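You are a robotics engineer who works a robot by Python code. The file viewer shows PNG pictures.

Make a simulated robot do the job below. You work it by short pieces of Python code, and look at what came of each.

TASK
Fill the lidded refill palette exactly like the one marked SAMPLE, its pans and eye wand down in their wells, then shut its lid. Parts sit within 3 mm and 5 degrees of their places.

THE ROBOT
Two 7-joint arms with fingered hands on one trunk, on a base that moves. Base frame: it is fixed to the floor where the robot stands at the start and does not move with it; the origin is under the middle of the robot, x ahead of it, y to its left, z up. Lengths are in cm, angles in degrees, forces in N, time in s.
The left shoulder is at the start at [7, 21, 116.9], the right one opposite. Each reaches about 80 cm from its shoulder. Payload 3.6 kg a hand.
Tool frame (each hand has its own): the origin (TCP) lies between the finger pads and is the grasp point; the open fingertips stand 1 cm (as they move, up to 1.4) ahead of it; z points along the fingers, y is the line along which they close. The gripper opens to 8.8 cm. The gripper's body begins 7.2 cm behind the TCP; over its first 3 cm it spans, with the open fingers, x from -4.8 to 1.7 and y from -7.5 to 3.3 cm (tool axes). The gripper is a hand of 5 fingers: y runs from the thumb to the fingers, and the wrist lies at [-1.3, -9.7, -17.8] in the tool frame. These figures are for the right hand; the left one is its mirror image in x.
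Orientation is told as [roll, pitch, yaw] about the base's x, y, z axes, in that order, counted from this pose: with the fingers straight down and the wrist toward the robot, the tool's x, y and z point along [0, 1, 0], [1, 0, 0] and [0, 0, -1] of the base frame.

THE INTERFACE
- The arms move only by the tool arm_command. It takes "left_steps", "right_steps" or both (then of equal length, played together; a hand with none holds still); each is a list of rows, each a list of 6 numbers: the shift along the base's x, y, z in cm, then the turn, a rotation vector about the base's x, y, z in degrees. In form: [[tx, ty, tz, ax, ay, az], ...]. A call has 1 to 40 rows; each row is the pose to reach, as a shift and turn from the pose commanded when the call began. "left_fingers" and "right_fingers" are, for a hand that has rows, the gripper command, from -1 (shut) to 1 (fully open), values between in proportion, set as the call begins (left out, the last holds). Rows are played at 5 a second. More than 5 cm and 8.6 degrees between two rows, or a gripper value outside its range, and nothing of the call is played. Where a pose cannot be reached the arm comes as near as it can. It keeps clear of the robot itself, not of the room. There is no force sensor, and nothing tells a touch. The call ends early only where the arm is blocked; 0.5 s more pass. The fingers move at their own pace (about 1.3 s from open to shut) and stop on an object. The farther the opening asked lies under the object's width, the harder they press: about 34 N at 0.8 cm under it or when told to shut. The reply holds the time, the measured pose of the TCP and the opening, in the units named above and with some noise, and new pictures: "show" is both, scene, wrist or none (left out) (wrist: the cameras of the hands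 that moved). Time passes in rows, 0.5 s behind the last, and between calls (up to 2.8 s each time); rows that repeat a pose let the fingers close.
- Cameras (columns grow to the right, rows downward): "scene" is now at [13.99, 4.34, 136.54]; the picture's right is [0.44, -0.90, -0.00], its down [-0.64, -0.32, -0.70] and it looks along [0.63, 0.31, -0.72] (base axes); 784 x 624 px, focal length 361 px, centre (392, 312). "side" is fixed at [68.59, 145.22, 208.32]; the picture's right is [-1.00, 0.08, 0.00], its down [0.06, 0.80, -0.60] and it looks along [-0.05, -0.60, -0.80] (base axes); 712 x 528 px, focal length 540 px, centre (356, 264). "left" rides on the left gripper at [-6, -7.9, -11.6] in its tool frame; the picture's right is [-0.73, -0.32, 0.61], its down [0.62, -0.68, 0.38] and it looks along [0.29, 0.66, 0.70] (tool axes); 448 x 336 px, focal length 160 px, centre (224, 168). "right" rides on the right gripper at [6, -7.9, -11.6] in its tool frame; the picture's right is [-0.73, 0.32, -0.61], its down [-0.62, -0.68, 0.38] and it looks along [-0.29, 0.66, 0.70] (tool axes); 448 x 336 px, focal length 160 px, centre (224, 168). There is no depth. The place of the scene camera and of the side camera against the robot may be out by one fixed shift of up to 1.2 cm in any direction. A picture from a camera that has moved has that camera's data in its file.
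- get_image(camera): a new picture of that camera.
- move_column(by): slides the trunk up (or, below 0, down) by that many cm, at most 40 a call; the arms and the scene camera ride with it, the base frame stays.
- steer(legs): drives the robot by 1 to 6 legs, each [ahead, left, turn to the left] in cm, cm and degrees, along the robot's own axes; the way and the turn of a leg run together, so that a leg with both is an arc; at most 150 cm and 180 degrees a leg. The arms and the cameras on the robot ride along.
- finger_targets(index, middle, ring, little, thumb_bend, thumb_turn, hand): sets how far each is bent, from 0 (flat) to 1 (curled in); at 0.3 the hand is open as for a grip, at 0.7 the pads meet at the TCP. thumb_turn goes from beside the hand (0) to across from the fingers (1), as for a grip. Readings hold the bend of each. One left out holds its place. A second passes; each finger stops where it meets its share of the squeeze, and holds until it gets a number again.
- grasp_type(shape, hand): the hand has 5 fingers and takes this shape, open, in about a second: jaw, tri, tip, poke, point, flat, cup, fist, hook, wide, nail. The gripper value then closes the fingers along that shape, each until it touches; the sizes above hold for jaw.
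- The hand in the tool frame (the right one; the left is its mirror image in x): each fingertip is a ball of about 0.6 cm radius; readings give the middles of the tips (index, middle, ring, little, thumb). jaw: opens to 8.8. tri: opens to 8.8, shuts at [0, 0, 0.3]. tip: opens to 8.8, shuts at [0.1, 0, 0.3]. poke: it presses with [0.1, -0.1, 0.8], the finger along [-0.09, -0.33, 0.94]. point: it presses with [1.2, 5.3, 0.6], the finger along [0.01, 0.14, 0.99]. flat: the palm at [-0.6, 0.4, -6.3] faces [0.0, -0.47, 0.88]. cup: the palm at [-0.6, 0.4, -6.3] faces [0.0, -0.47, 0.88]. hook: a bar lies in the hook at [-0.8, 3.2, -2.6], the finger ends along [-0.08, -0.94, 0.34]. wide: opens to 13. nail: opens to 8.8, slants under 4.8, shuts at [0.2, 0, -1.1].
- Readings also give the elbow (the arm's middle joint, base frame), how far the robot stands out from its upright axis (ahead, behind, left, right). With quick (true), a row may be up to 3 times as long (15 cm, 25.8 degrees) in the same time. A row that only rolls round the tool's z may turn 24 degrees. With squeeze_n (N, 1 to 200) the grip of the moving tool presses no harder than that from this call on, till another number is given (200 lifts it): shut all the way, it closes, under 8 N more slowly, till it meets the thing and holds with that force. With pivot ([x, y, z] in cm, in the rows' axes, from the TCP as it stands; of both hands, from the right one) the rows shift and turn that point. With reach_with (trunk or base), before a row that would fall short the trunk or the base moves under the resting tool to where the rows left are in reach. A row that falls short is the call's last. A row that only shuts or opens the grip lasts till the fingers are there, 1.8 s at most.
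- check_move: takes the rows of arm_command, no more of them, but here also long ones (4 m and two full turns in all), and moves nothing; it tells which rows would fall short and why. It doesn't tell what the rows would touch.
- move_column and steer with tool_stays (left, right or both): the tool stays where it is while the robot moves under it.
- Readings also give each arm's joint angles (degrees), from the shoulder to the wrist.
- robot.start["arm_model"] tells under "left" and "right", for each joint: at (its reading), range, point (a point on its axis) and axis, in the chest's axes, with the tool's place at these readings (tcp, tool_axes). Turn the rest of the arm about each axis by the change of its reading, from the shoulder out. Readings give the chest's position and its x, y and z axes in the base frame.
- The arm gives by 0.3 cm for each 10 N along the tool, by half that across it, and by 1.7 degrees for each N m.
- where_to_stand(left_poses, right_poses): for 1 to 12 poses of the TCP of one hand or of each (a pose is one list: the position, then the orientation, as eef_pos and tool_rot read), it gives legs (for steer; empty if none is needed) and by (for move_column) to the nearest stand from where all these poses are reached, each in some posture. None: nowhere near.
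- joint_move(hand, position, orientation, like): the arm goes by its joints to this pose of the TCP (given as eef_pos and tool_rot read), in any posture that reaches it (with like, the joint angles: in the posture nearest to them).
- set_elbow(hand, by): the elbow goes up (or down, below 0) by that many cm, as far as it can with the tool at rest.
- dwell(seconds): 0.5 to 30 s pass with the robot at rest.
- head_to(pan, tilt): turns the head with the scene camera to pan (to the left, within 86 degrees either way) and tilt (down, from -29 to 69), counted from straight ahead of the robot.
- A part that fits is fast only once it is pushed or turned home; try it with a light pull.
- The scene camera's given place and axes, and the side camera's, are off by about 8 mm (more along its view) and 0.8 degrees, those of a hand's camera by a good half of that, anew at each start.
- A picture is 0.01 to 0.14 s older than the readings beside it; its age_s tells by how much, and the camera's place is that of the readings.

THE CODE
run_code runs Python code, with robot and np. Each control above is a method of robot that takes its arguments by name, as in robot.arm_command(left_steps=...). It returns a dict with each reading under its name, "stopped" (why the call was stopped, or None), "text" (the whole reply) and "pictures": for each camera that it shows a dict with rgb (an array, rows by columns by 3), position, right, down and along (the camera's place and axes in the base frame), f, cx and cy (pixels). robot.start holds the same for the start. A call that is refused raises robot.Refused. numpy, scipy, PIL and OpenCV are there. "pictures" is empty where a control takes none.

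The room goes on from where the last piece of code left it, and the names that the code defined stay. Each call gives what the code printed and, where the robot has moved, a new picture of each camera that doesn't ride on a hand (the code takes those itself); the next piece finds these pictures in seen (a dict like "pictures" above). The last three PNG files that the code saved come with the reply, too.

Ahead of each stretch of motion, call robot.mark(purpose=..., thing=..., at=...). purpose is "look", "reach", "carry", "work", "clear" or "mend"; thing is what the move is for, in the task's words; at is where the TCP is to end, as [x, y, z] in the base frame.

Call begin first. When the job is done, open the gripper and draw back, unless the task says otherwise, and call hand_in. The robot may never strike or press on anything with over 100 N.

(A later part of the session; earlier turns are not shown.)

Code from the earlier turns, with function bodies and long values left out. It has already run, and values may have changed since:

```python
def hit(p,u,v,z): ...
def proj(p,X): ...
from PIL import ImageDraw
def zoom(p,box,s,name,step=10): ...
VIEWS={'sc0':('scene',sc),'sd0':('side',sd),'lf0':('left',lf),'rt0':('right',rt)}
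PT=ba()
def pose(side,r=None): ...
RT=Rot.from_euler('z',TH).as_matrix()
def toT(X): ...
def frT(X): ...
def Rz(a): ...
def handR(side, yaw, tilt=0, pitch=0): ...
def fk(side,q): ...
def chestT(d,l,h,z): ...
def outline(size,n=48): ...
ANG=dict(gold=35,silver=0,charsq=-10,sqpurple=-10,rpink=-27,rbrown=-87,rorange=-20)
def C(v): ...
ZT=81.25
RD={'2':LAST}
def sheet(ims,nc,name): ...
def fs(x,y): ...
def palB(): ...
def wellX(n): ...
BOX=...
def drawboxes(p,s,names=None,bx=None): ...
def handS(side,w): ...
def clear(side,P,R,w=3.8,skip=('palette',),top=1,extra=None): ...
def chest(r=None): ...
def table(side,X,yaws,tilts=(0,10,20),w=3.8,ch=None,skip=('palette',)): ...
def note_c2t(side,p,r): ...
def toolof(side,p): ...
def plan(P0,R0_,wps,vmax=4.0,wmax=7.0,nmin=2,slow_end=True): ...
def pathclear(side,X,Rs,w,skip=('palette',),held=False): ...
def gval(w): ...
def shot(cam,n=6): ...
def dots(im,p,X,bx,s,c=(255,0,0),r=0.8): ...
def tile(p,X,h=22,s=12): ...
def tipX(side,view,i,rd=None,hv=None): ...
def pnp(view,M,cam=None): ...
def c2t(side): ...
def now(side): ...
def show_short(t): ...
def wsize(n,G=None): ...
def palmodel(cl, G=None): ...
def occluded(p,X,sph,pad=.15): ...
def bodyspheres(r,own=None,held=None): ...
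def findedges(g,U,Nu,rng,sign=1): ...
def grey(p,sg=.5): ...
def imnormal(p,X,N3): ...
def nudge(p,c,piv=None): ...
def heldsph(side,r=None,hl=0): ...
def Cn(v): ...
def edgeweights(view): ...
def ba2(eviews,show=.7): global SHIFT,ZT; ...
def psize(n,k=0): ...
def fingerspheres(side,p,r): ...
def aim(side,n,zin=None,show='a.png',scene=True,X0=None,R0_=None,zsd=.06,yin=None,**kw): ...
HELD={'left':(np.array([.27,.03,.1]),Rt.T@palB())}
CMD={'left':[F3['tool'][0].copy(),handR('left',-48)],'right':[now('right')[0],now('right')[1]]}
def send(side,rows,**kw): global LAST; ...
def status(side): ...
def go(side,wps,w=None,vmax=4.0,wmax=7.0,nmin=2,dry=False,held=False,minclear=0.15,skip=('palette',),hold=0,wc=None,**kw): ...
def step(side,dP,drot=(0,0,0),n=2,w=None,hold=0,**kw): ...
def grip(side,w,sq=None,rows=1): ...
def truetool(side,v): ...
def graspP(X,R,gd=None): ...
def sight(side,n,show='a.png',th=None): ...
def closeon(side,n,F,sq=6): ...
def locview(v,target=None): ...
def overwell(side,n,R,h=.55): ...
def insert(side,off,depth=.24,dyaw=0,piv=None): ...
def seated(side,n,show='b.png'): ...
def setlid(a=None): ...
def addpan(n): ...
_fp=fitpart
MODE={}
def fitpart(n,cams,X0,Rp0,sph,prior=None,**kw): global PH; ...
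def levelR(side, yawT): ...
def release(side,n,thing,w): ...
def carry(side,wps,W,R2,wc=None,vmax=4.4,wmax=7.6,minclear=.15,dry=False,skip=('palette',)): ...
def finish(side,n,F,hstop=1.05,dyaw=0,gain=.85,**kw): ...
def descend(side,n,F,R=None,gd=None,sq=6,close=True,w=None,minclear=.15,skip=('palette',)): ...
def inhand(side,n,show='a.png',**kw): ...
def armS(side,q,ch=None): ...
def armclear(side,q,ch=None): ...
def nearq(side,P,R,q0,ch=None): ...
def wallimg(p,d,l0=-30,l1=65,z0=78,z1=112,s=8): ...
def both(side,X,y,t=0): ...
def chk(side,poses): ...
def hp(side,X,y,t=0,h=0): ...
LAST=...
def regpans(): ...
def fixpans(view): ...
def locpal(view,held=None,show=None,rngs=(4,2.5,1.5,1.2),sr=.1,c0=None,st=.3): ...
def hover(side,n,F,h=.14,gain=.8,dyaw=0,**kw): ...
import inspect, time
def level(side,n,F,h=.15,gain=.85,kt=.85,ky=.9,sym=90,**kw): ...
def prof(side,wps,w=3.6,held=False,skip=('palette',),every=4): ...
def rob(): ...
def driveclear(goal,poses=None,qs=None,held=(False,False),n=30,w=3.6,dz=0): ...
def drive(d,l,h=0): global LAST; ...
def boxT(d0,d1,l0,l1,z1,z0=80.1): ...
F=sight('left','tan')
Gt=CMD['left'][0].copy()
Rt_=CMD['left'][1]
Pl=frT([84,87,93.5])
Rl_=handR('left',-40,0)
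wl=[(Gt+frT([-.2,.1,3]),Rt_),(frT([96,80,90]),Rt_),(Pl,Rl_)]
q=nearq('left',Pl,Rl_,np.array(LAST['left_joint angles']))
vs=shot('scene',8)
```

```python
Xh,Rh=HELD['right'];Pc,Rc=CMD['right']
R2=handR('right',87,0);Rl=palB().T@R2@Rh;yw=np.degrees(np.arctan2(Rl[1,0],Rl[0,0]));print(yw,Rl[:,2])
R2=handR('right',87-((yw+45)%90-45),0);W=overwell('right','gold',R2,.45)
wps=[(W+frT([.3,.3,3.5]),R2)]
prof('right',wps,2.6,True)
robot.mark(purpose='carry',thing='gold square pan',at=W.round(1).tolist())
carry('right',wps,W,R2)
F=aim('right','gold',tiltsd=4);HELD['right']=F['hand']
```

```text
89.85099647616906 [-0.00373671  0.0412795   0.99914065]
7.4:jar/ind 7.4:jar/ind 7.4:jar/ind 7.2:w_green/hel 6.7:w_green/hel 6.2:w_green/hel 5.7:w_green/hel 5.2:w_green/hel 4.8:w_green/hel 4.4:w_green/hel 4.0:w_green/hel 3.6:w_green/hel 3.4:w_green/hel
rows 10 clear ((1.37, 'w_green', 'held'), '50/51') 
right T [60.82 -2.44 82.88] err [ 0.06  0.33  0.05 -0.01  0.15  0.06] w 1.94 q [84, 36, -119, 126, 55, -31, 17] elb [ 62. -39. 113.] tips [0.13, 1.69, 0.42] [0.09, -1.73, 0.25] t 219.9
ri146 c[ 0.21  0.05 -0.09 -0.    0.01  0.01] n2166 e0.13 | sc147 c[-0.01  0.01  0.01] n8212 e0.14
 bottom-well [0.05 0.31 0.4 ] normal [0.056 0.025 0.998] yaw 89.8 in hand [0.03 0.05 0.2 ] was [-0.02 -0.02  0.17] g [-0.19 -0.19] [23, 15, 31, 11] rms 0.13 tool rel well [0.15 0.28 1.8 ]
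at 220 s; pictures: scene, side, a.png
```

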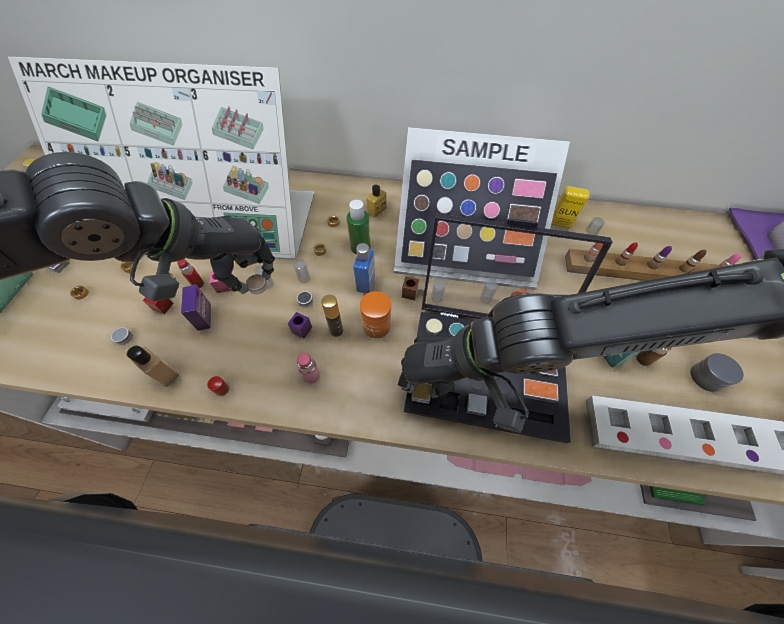

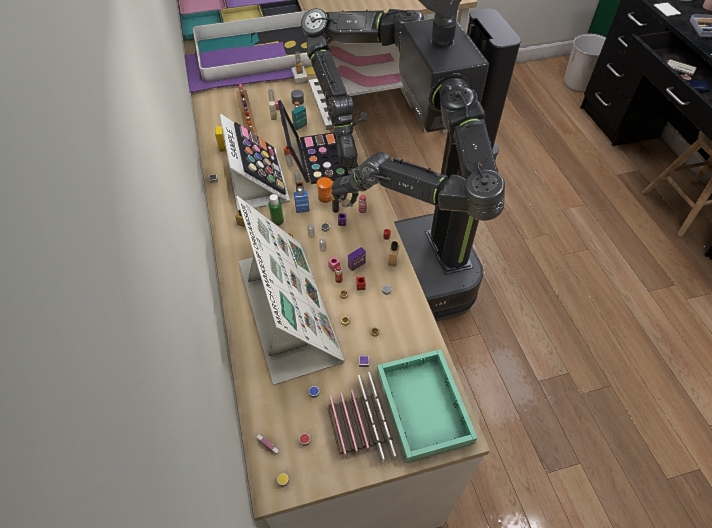

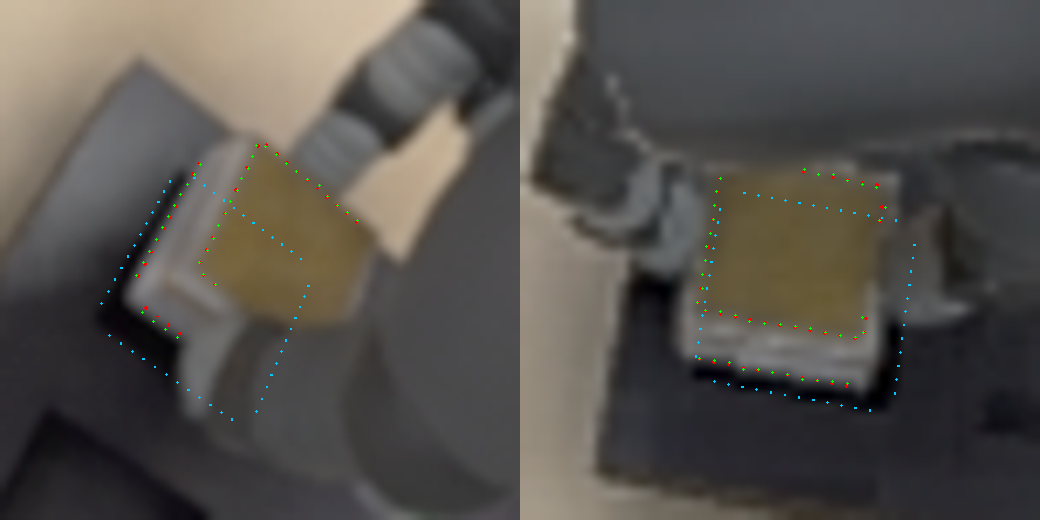

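```python
F=hover('right','gold',F,h=.16,gain=.85,show='a.png')
```

```text
right T [60.77 -2.84 82.49] err [ 0.06  0.18 -0.11 -0.    0.17  0.04] w 1.94 q [84, 36, -119, 126, 54, -31, 17] elb [ 62. -39. 113.] tips [0.13, 1.69, 0.42] [0.09, -1.73, 0.25] t 220.6
ri148 c[ 0.22  0.07  0.05 -0.    0.    0.01] n2151 e0.15 | sc149 c[-0.01  0.    0.02] n9187 e0.15
 bottom-well [ 0.06 -0.01  0.03] normal [0.048 0.024 0.999] yaw 89.5 in hand [0.01 0.07 0.25] was [0.03 0.05 0.2 ] g [-0.19 -0.2 ] [25, 15, 32, 11] rms 0.11 tool rel well [ 0.13 -0.06  1.48]
at 221 s; pictures: scene, side, a.png
```

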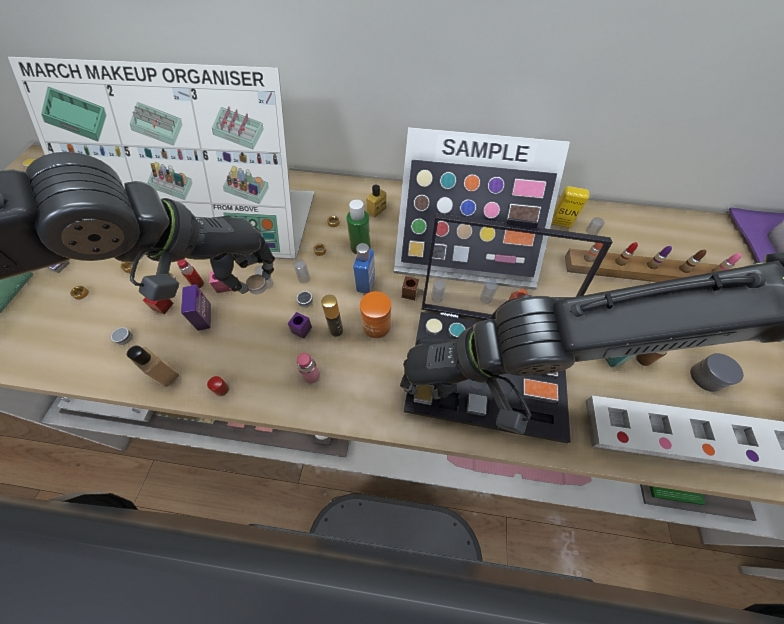

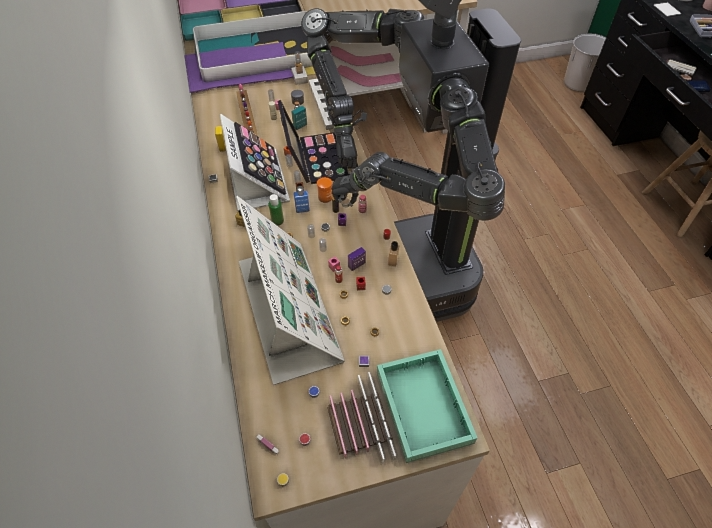

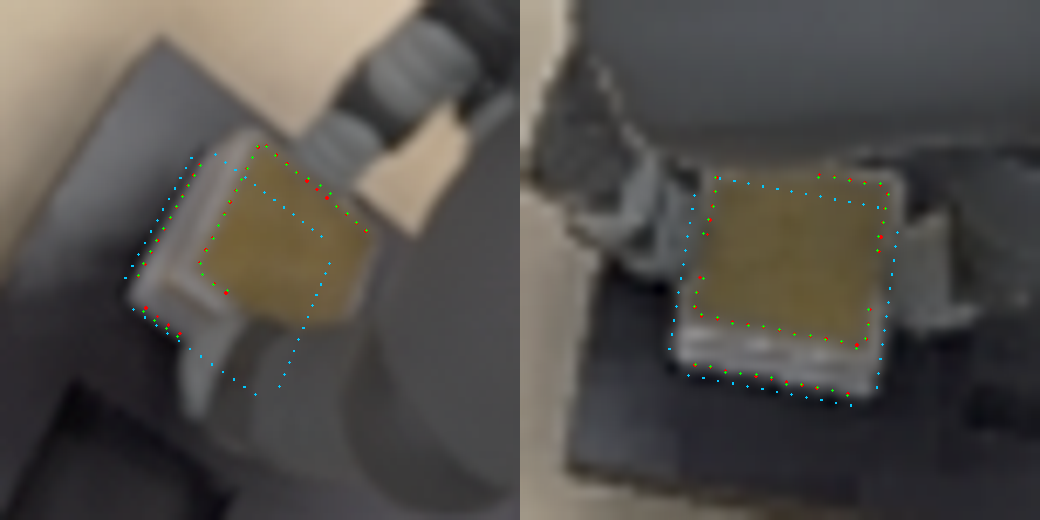

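```python
F=finish('right','gold',F,1.12,dyaw=.4)
```

```text
right T [60.83 -2.8  82.23] err [ 0.17  0.21 -0.01 -0.07 -0.1  -0.05] w 1.94 q [84, 36, -120, 126, 54, -31, 16] elb [ 62. -39. 112.] tips [0.13, 1.69, 0.42] [0.09, -1.73, 0.25] t 221.5
ri150 c[ 0.2   0.08 -0.01 -0.01 -0.    0.08] n2138 e0.13 | sc151 c[-0.02 -0.01  0.01] n8187 e0.15
 bottom-well [ 0.02 -0.02 -0.24] normal [0.062 0.031 0.998] yaw 90.3 in hand [0.03 0.07 0.22] was [0.01 0.07 0.25] g [-0.18 -0.2 ] [25, 34] rms 0.13 tool rel well [ 0.13 -0.05  1.18]
at 222 s; pictures: scene, side, a.png
```

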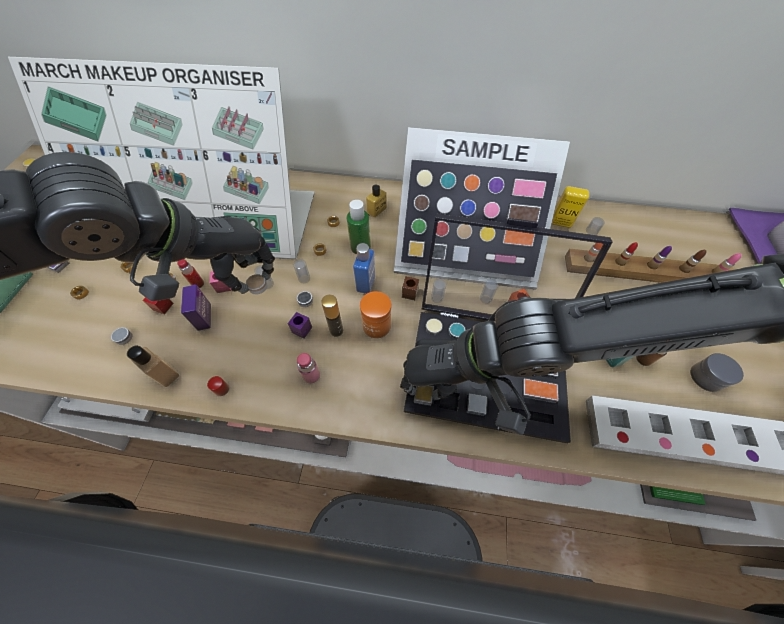

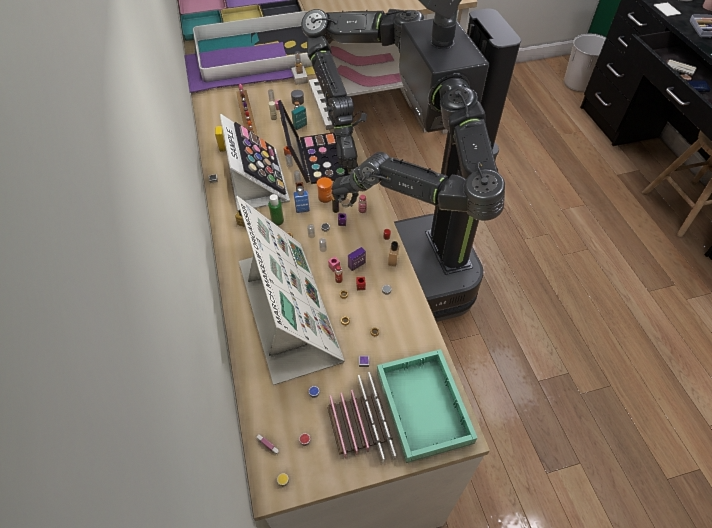

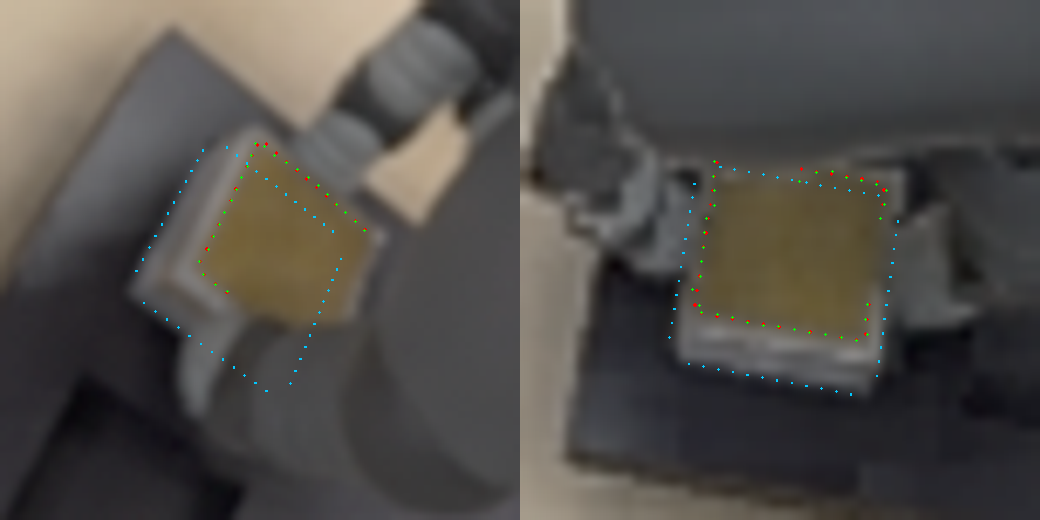

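```python
assert release('right','gold','gold square pan',3.5)
Pc,Rc=CMD['right'];Pp=frT([69,-28,93]);Rp=handR('right',40,0)
wps=[(Pc+[0,0,3],Rc),(frT([65,-14,89.5]),handR('right',68,0)),(Pp,Rp)]
prof('right',wps)
robot.mark(purpose='clear',thing='gold square pan',at=Pp.round(1).tolist())
go('right',wps)
R2=handR('left',-88,0);W=overwell('left','tan',R2,.45)
wl=[(frT([67,8,92]),handR('left',-60,0)),(frT([64.5,-5,87.5]),handR('left',-82,0)),(W+[0,0,3],R2)]
m=prof('left',wl,2.6,True);carry('left',wl,W,R2,dry=True)
```

```text
right T [60.79 -2.97 82.18] err [ 0.13  0.04 -0.12  0.02 -0.14 -0.07] w 3.65 q [84, 36, -120, 126, 54, -31, 17] elb [ 62. -39. 113.] tips [-0.02, 2.45, 0.39] [-0.02, -2.45, 0.24] t 223.1
ri152 seated? top-well [ 0.05 -0.03  0.81] normal [ 0.011 -0.016  1.   ] yaw 0.3 [-0.22] [31] 0.08
0.3:w_gold/ind 1.8:w_gold/ind 3.1:w_gold/ind 4.0:w_silve/thu 4.9:w_silve/thu 6.1:w_silve/thu 6.6:w_roran/thu 7.0:w_roran/thu 7.0:lidR/cur 5.8:lidR/cur 5.4:lidR/cur 5.4:lidR/cur 5.3:tealbox/thu
rows 10 clear ((0.29, 'w_gold', 'index'), '0/50') 
right T [ 69.11 -27.94  92.79] err [ 0.11  0.06 -0.21 -0.28  0.28 -0.08] w 3.7 q [103, 86, -118, 132, 75, -42, 9] elb [ 41. -53. 117.] tips [-0.02, 2.45, 0.39] [-0.02, -2.45, 0.24] t 226.4
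5.8:mascara/ind 3.8:mascara/ind 2.6:mascara/hel 2.2:mascara/hel 2.4:mascara/hel 3.7:mascara/hel 4.0:jar/hel 4.3:jar/hel 5.2:w_green/hel 4.3:w_green/hel 3.9:w_green/hel 3.6:w_silve/hel 3.2:w_silve/hel
rows 15 clear ((1.44, 'w_silver', 'held'), '50/51')
at 226 s; pictures: scene, side, b.png
```

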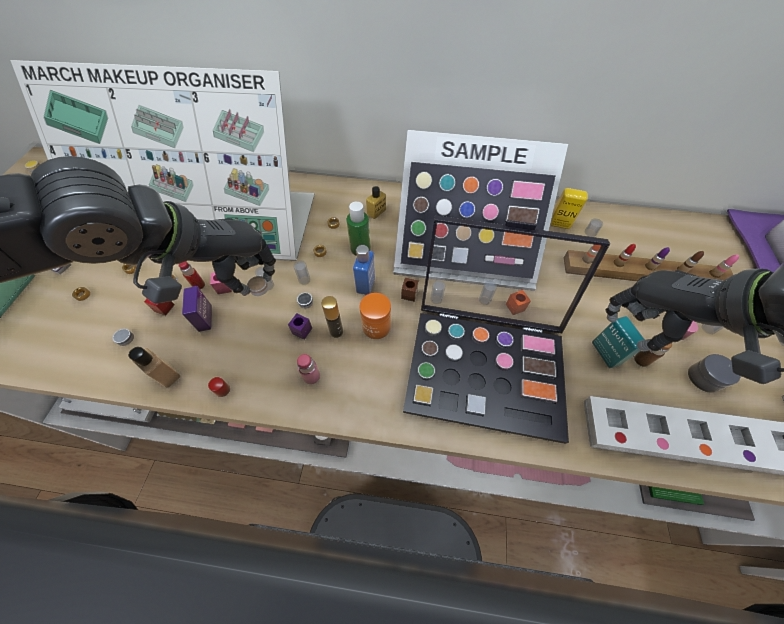

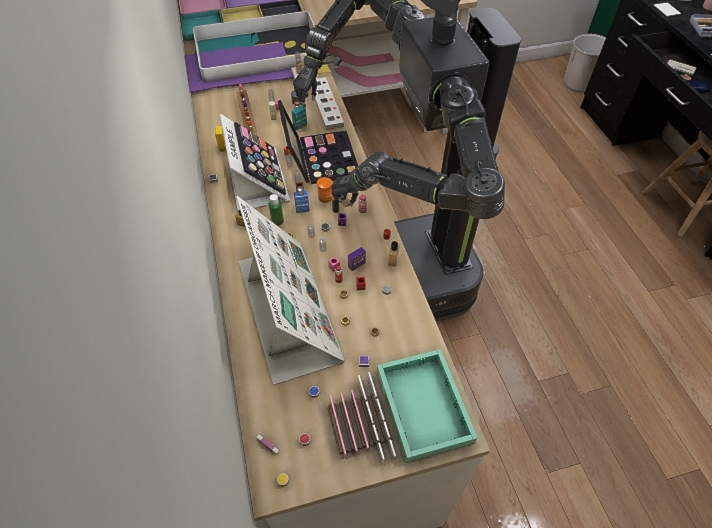

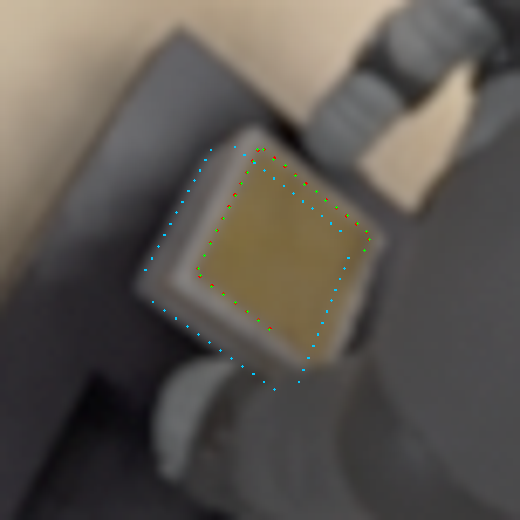

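```python
fixpans(shot('scene',8))
wl=[(frT([67,8,92.5]),handR('left',-60,0)),(frT([64.5,-5,87.5]),handR('left',-82,0)),(W+[0,0,3],R2)]
robot.mark(purpose='carry',thing='tan pan',at=W.round(1).tolist())
carry('left',wl,W,R2)
F=aim('left','tan',tiltsd=3);HELD['left']=F['hand']
```

```text
{'brown': [-0.07, -0.0], 'orange': [0.06, -0.03], 'cream': [0.02, -0.06], 'rbrown': [0.01, 0.0], 'rpink': [0.02, -0.01], 'rorange': [0.04, 0.06], 'pink': [-0.01, -0.02], 'teal': [-0.04, 0.05], 'purple': [-0.05, -0.01], 'white': [-0.03, 0.05], 'silver': [0.03, -0.04], 'green': [-0.02, 0.03], 'gold': [0.03, -0.05]}
rows 15 clear ((1.44, 'w_silver', 'held'), '50/51') 
left T [ 64.44 -10.68  82.87] err [ 0.06  0.1   0.07 -0.01  0.01 -0.01] w 1.87 q [67, 22, -97, 110, 62, -46, 4] elb [ 63.  28. 105.] tips [-0.03, 1.54, 0.31] [0.06, -1.67, 0.32] t 229.7
le154 c[ 0.01 -0.08  0.01 -0.03  0.01  0.02] n2271 e0.12 | sc155 c[-0.02 -0.    0.01] n9347 e0.14
 bottom-well [-0.09  0.09  0.53] normal [-0.002 -0.015  1.   ] yaw -53.1 in hand [-0.2  -0.05  0.05] was [-0.09 -0.01  0.13] g [-0.14 -0.17] [34, 18, 44, 21] rms 0.09 tool rel well [0.11 0.04 1.77]
at 230 s; pictures: scene, side, a.png
```

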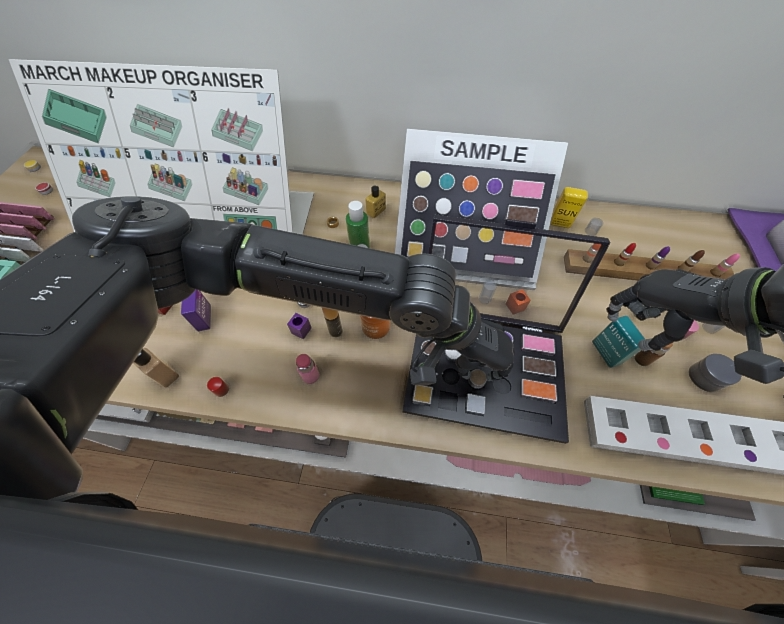

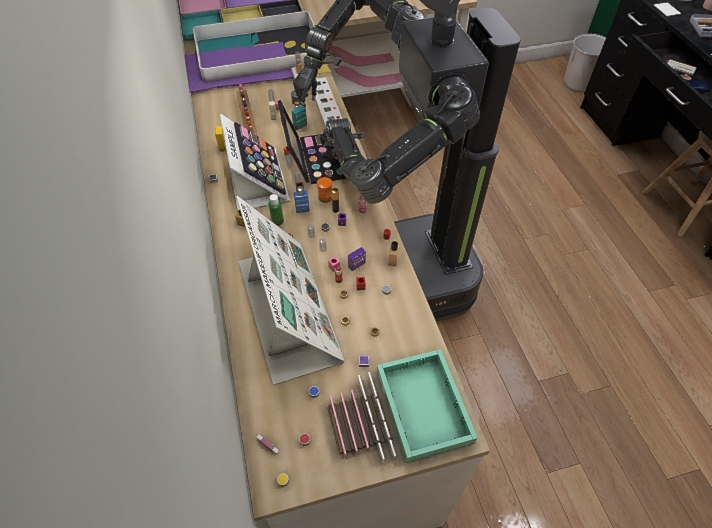

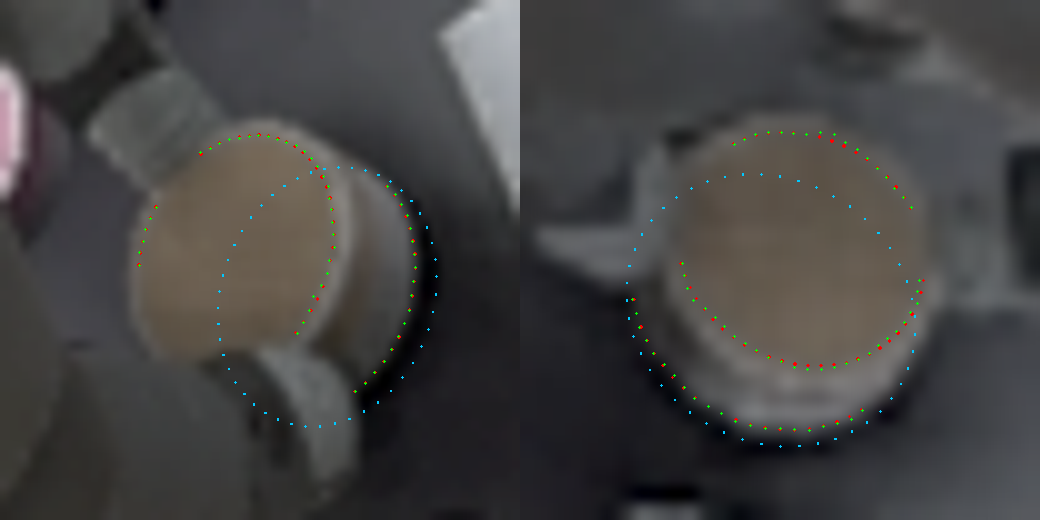

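```python
F=finish('left','tan',F,1.03)
```

```text
left T [ 64.58 -10.79  82.13] err [ 0.12  0.06  0.08 -0.09 -0.08  0.03] w 1.83 q [67, 22, -98, 109, 62, -46, 4] elb [ 63.  28. 105.] tips [-0.03, 1.54, 0.31] [0.06, -1.67, 0.32] t 230.7
le156 c[-0.09 -0.05 -0.05  0.    0.03 -0.03] n2257 e0.12 | sc157 c[-0.02 -0.01  0.01] n8339 e0.12
 bottom-well [ 0.06  0.01 -0.19] normal [ 0.001 -0.024  1.   ] yaw -53.1 in hand [-0.21 -0.05  0.04] was [-0.2  -0.05  0.05] g [-0.14 -0.18] [32, 39] rms 0.09 tool rel well [ 0.28 -0.05  1.05]
at 231 s; pictures: scene, side, a.png
```

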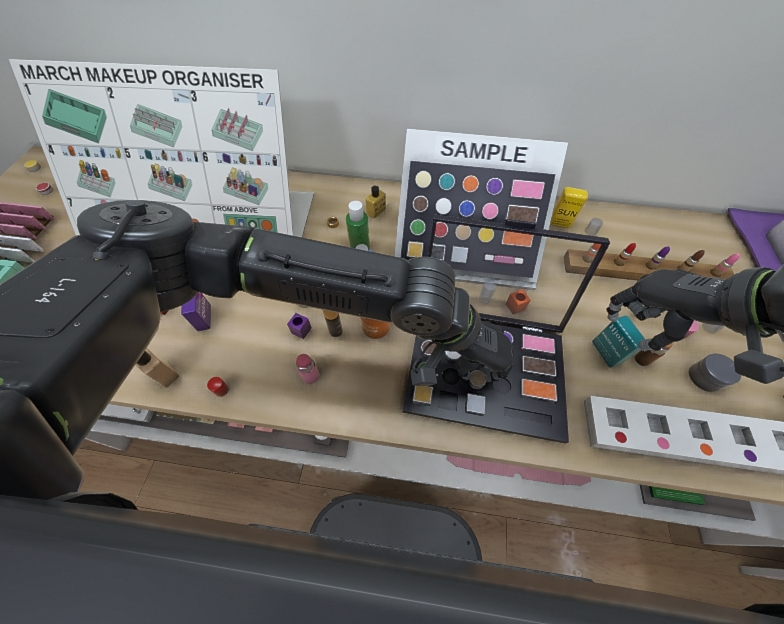

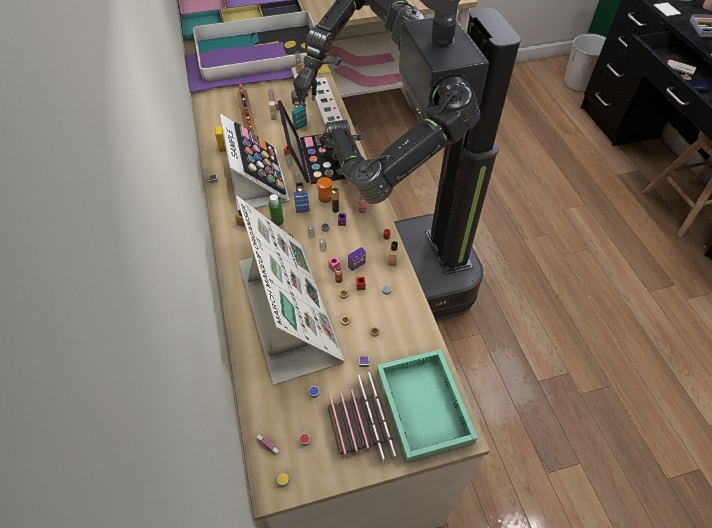

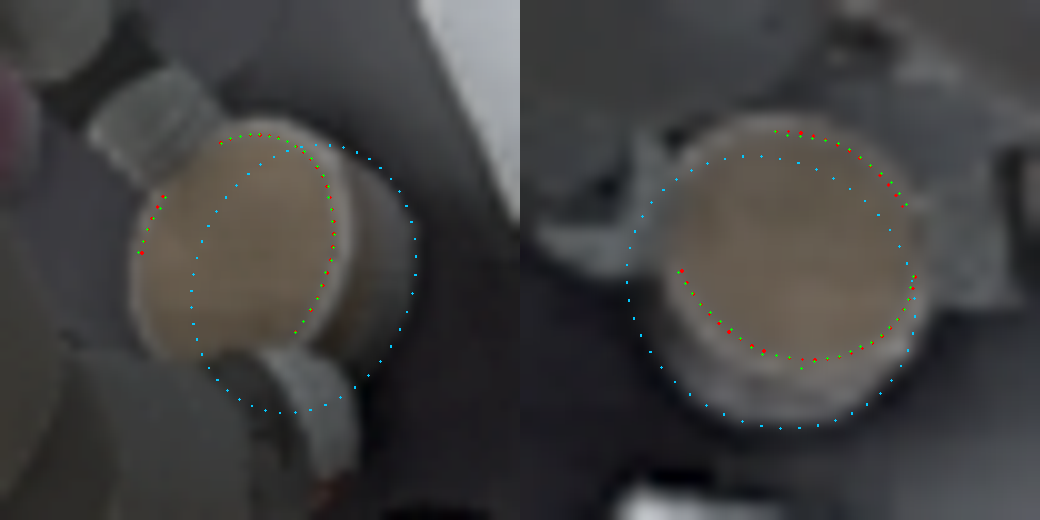

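```python
print(release('left','tan','tan pan',3.5))
Xc=PT['charsq'].copy();Xc[2]=ZT;print(toT(Xc),ANG.get('charsq'))
BOX['table']=boxT(54.7,109.7,-99,99,80.1,77)
res=[]
for s in('left','right'):
    for y in range(-180,180,10):
        for t in range(-40,81,10):
            for pch in(-8,0,8,15):
                R=handR(s,y,t,pch);P=Xc-R@[0,0,.35]-[0,0,.1];c=clear(s,P,R,3.3,skip=('palette',))
                res.append((c[0],s,y,t,pch,c[1],c[2]))
res.sort(reverse=True)
for r in res[:25]: print(r)
BOX.pop('table');
vD=shot('side',10);zoom(C(vD),(185,95,305,235),9,'a.png',10)
```

```text
left T [ 64.58 -10.74  82.13] err [ 0.12  0.12  0.01 -0.03 -0.06  0.04] w 3.22 q [67, 22, -98, 109, 62, -46, 4] elb [ 63.  28. 105.] tips [-0.02, 2.43, 0.41] [0.13, -2.37, 0.26] t 232.6
le158 seated? top-well [0.04 0.04 0.82] normal [-0.019 -0.014  1.   ] yaw -0.0 [-0.16] [47] 0.1
True
[106.51410377 -11.74233031  81.26712277] -10
(0.07, 'left', -130, 40, 0, 'sample', 'wrist')
(0.04, 'left', -130, 50, 8, 'table', 'thumb')
(0.03, 'right', 110, 40, 8, 'table', 'thumb')
(0.03, 'right', 110, 30, 8, 'table', 'thumb')
(-0.04, 'right', 100, 20, 8, 'sample', 'wrist')
(-0.19, 'left', -120, 40, 8, 'sample', 'wrist')
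(-0.23, 'left', -130, 50, 15, 'table', 'thumb')
(-0.24, 'right', 100, 30, 15, 'table', 'thumb')
(-0.24, 'left', -110, 30, 15, 'table', 'thumb')
(-0.24, 'left', -120, 40, 15, 'table', 'thumb')
(-0.25, 'right', 100, 20, 15, 'table', 'thumb')
(-0.25, 'right', 90, 20, 15, 'table', 'thumb')
(-0.29, 'left', -140, 60, 0, 'rib8', 'palm')
(-0.31, 'right', 110, 30, 15, 'sun', 'cam')
(-0.32, 'left', -140, 50, -8, 'rib8', 'palm')
(-0.36, 'left', -120, 50, 15, 'rib8', 'flange')
(-0.37, 'left', -130, 50, 0, 'rib8', 'palm')
(-0.38, 'right', 100, 40, 15, 'rib8', 'palm')
(-0.46, 'right', 130, 30, -8, 'wall', 'wrist')
(-0.46, 'right', 110, 20, 0, 'wall', 'wrist')
(-0.46, 'left', -130, 30, -8, 'wall', 'wrist')
(-0.47, 'left', 50, 20, 15, 'wall', 'index')
(-0.62, 'left', -120, 30, 0, 'sample', 'wrist')
(-0.64, 'right', 90, 10, 15, 'wall', 'curled')
(-0.64, 'right', 90, 10, 8, 'wall', 'curled')
at 233 s; pictures: scene, side, b.png, a.png
```

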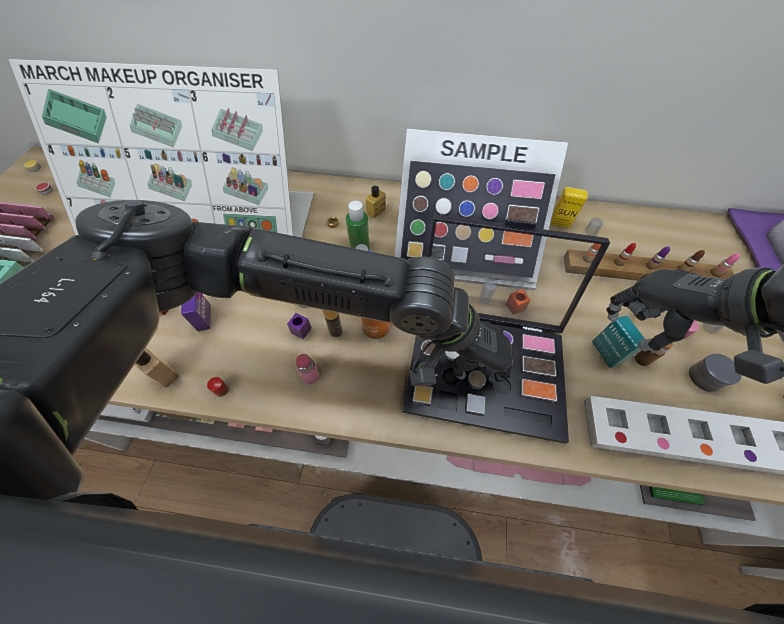

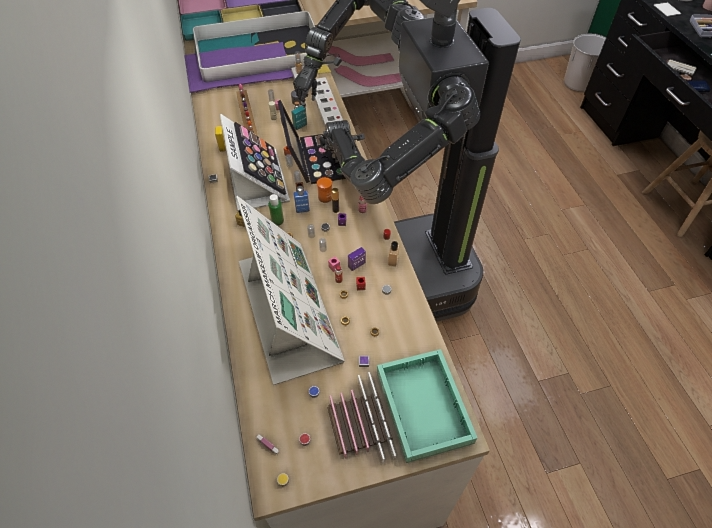

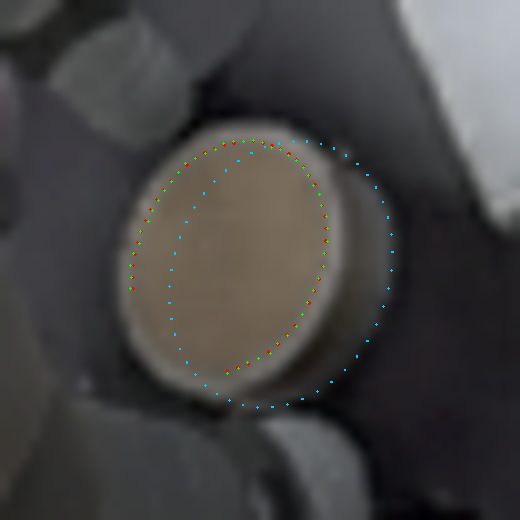

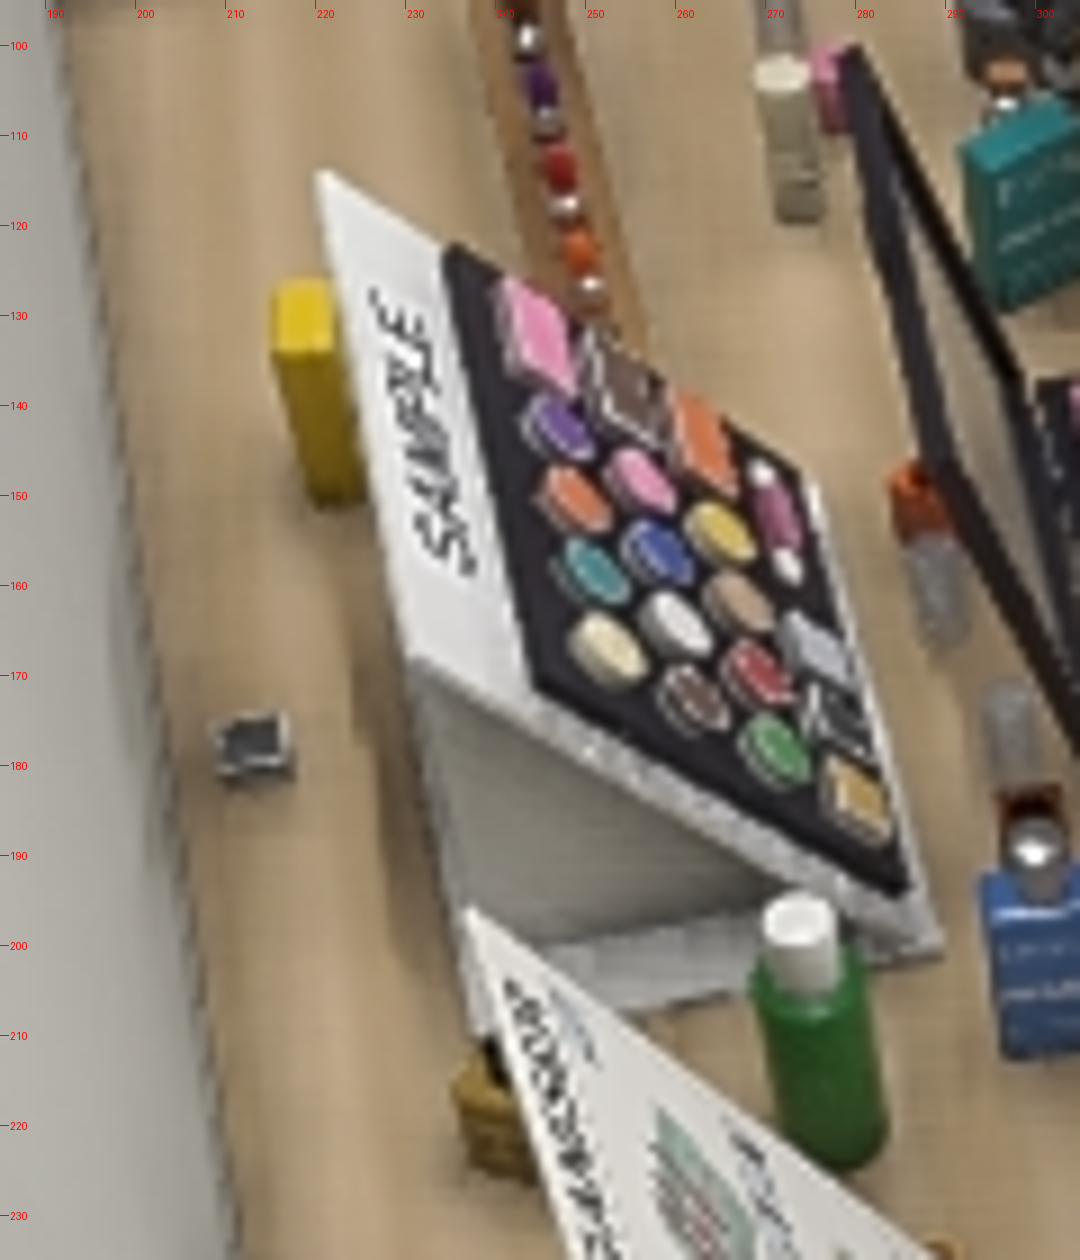

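```python
def chestof(r): return np.array(r['chest position'],float),np.array(r['chest axes'],float).T
def circ(c,a,r,n=60):
    a=a/np.linalg.norm(a);u=np.cross(a,[.3,.5,.81]);u/=np.linalg.norm(u);w=np.cross(a,u);t=np.linspace(0,2*np.pi,n)
    return c+r*(np.outer(np.cos(t),u)+np.outer(np.sin(t),w))
def ovl(v,side,bx,s,r6=3.7,h6=4.1):
    p=C(v);r=RD[v];cp,cR=chestof(r);_,_,pts,axs=fk(side,np.array(r[side+'_joint angles']));pts=pts@cR.T+cp;axs=axs@cR.T
    q=dict(p);q['rgb']=255*(p['rgb']/255.)**.7;im=zoom(q,bx,s,None,0);D=ImageDraw.Draw(im);P,R=pose(side,r)
    Wc=P+R@[-1.26*(1 if side=='right' else -1),-9.69,-17.78];a7=R@[0,.607,.795]
    def ln(X,c): D.line([tuple(u) for u in (proj(p,X)-bx[:2])*s],fill=c)
    for k in(-1,1): ln(circ(Wc+axs[5]*h6*k,axs[5],r6),(255,0,0))
    for t in(4,6,8): ln(circ(Wc+a7*t,a7,3.2),(0,255,0))
    f=pts[3]-Wc;f/=np.linalg.norm(f)
    for t in(5,12,20): ln(circ(Wc+f*t,f,3.5),(0,200,255))
    S,nm=handS(side,r[side+'_width']);X=S[:,:3]@R.T+P
    for x,rr,n in zip(X,S[:,3],nm):
        if n in('cam',): ln(circ(x,x-p['position'],rr),(255,255,0))
    return im
sheet([ovl('sc133','right',(330,180,620,380),4)],1,'a.png')
sheet([ovl('sc147','right',(390,270,680,440),4)],1,'b.png')
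sheet([ovl('sc147','left',(0,130,290,320),4)],1,'c.png')
```

```text
at 233 s; pictures: a.png, b.png, c.png
```

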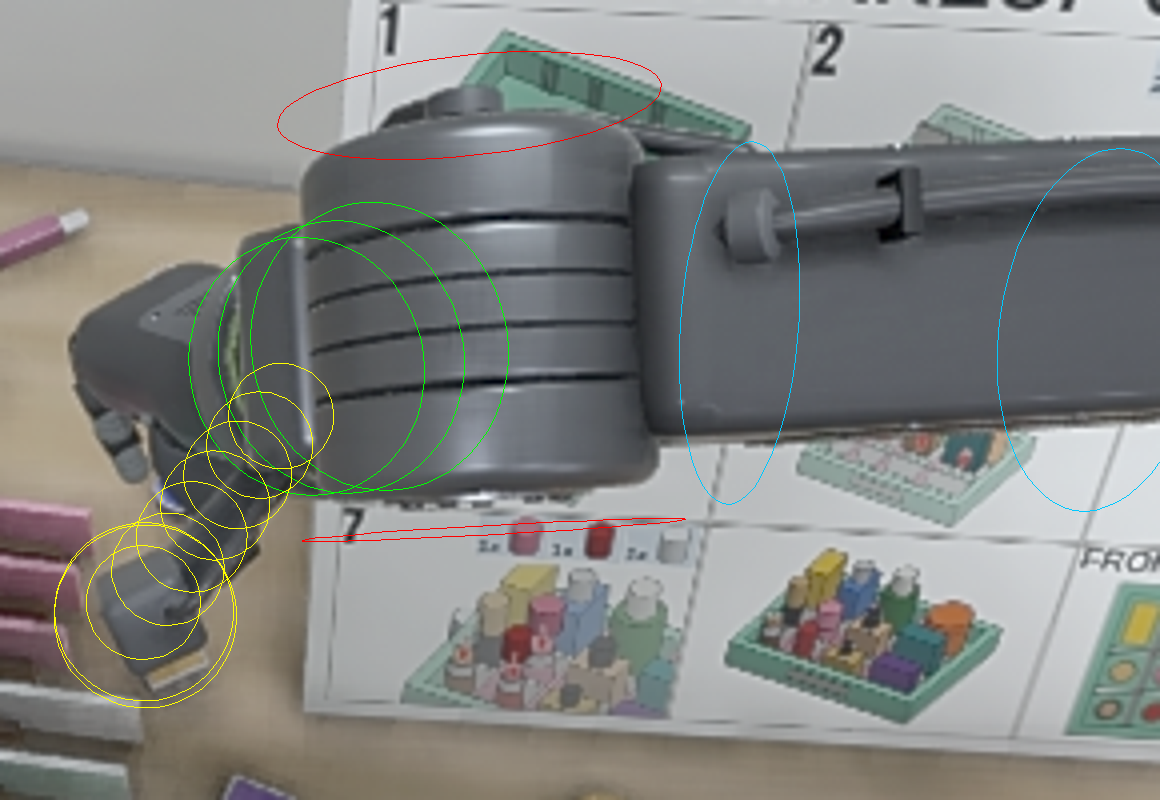

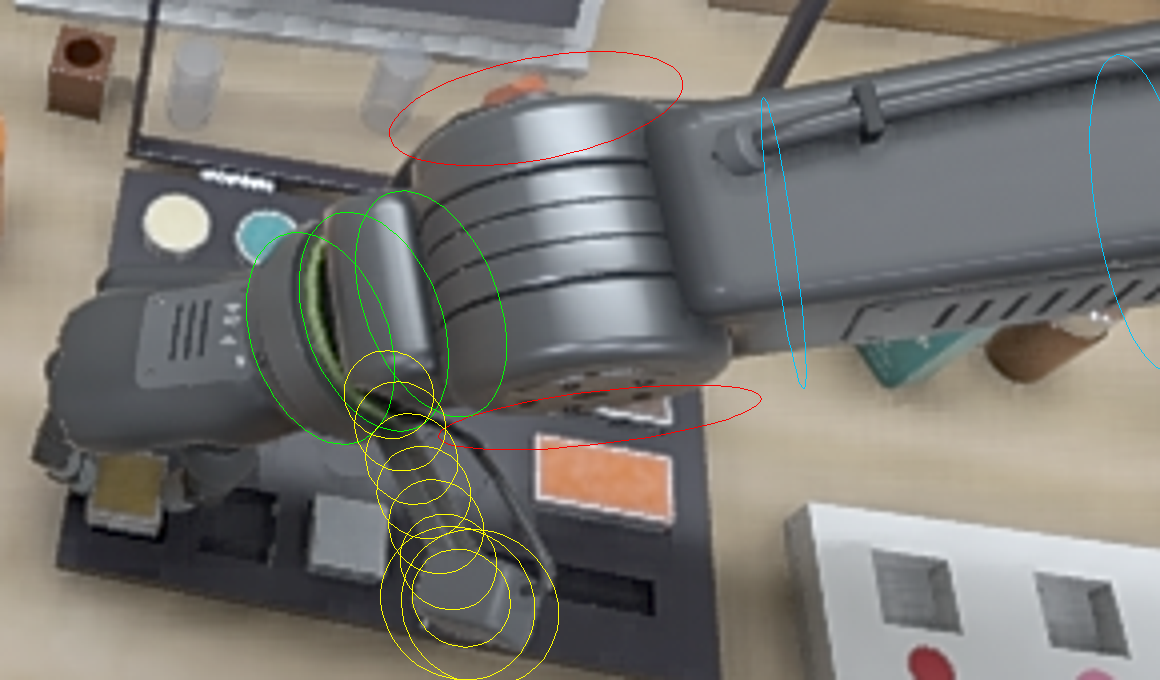

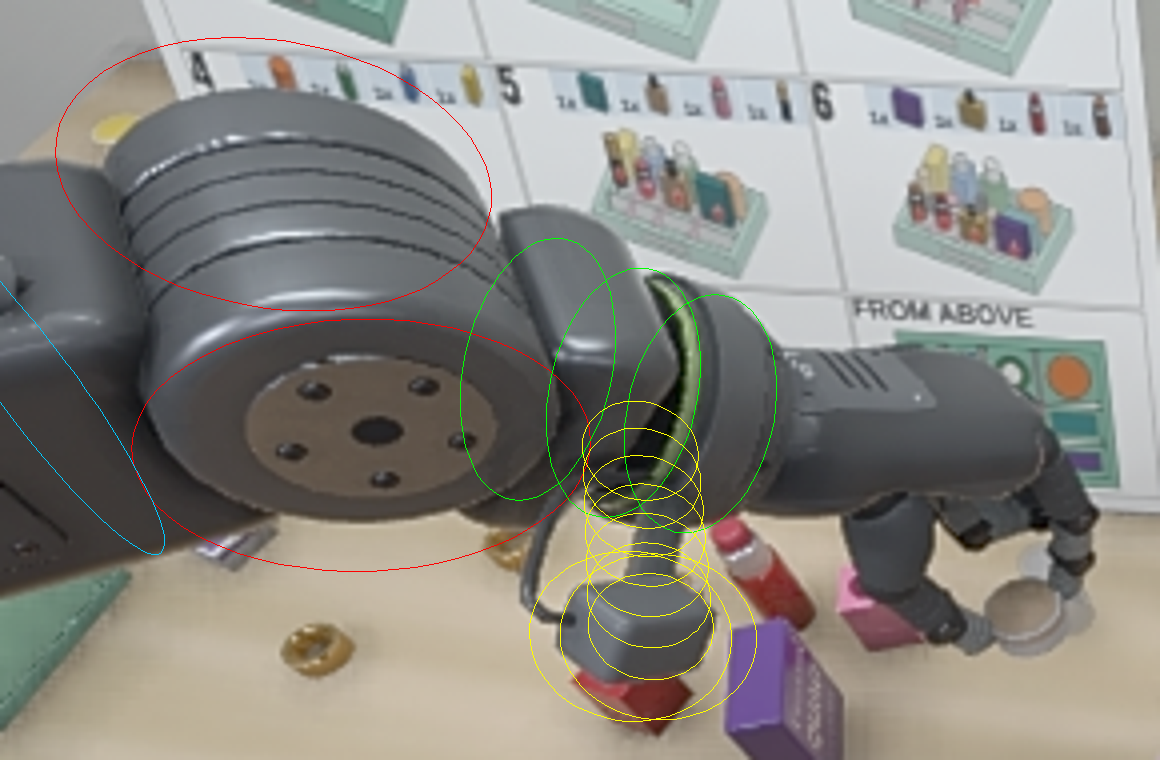

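```python
print([ (k,toT(C(k)['position']).round(0).tolist()) for k in VIEWS if k[:2]in('ri','le') and toT(C(k)['position'])[0]>80])
nm=['sample','samplebase','sun','rib8','rib4','rack']
def db(v,s=3,bx=None,g=.8):
    p=dict(Cn(v));p['rgb']=255*(p['rgb']/255.)**g;im=drawboxes(p,s,nm,bx);b=bx or (0,0)
    X=np.array([frT([109.7,l,80.1]) for l in np.arange(-40,30,.5)]);X=X[(X-p['position'])@p['along']>1];dots(im,p,X,b,s,(0,200,255),1)
    X=Xc+np.c_[outline(psize('charsq'))[0],np.zeros(len(outline(psize('charsq'))[0]))]@(RT@Rz(-10)).T;dots(im,p,X,b,s,(255,0,0),.8)
    return im
db('ri108').save('a.png');db('ri109').save('b.png');db(vD,9,(185,95,305,235)).save('c.png')
```

```text
[('le77', [94.0, 10.0, 95.0]), ('le78', [94.0, 10.0, 92.0]), ('ri98', [92.0, -36.0, 95.0]), ('ri100', [92.0, -36.0, 93.0]), ('ri108', [88.0, -20.0, 96.0]), ('ri109', [88.0, -20.0, 93.0]), ('le138', [92.0, 73.0, 96.0]), ('le139', [92.0, 73.0, 96.0]), ('le140', [92.0, 73.0, 93.0])]
at 233 s; pictures: a.png, b.png, c.png
```

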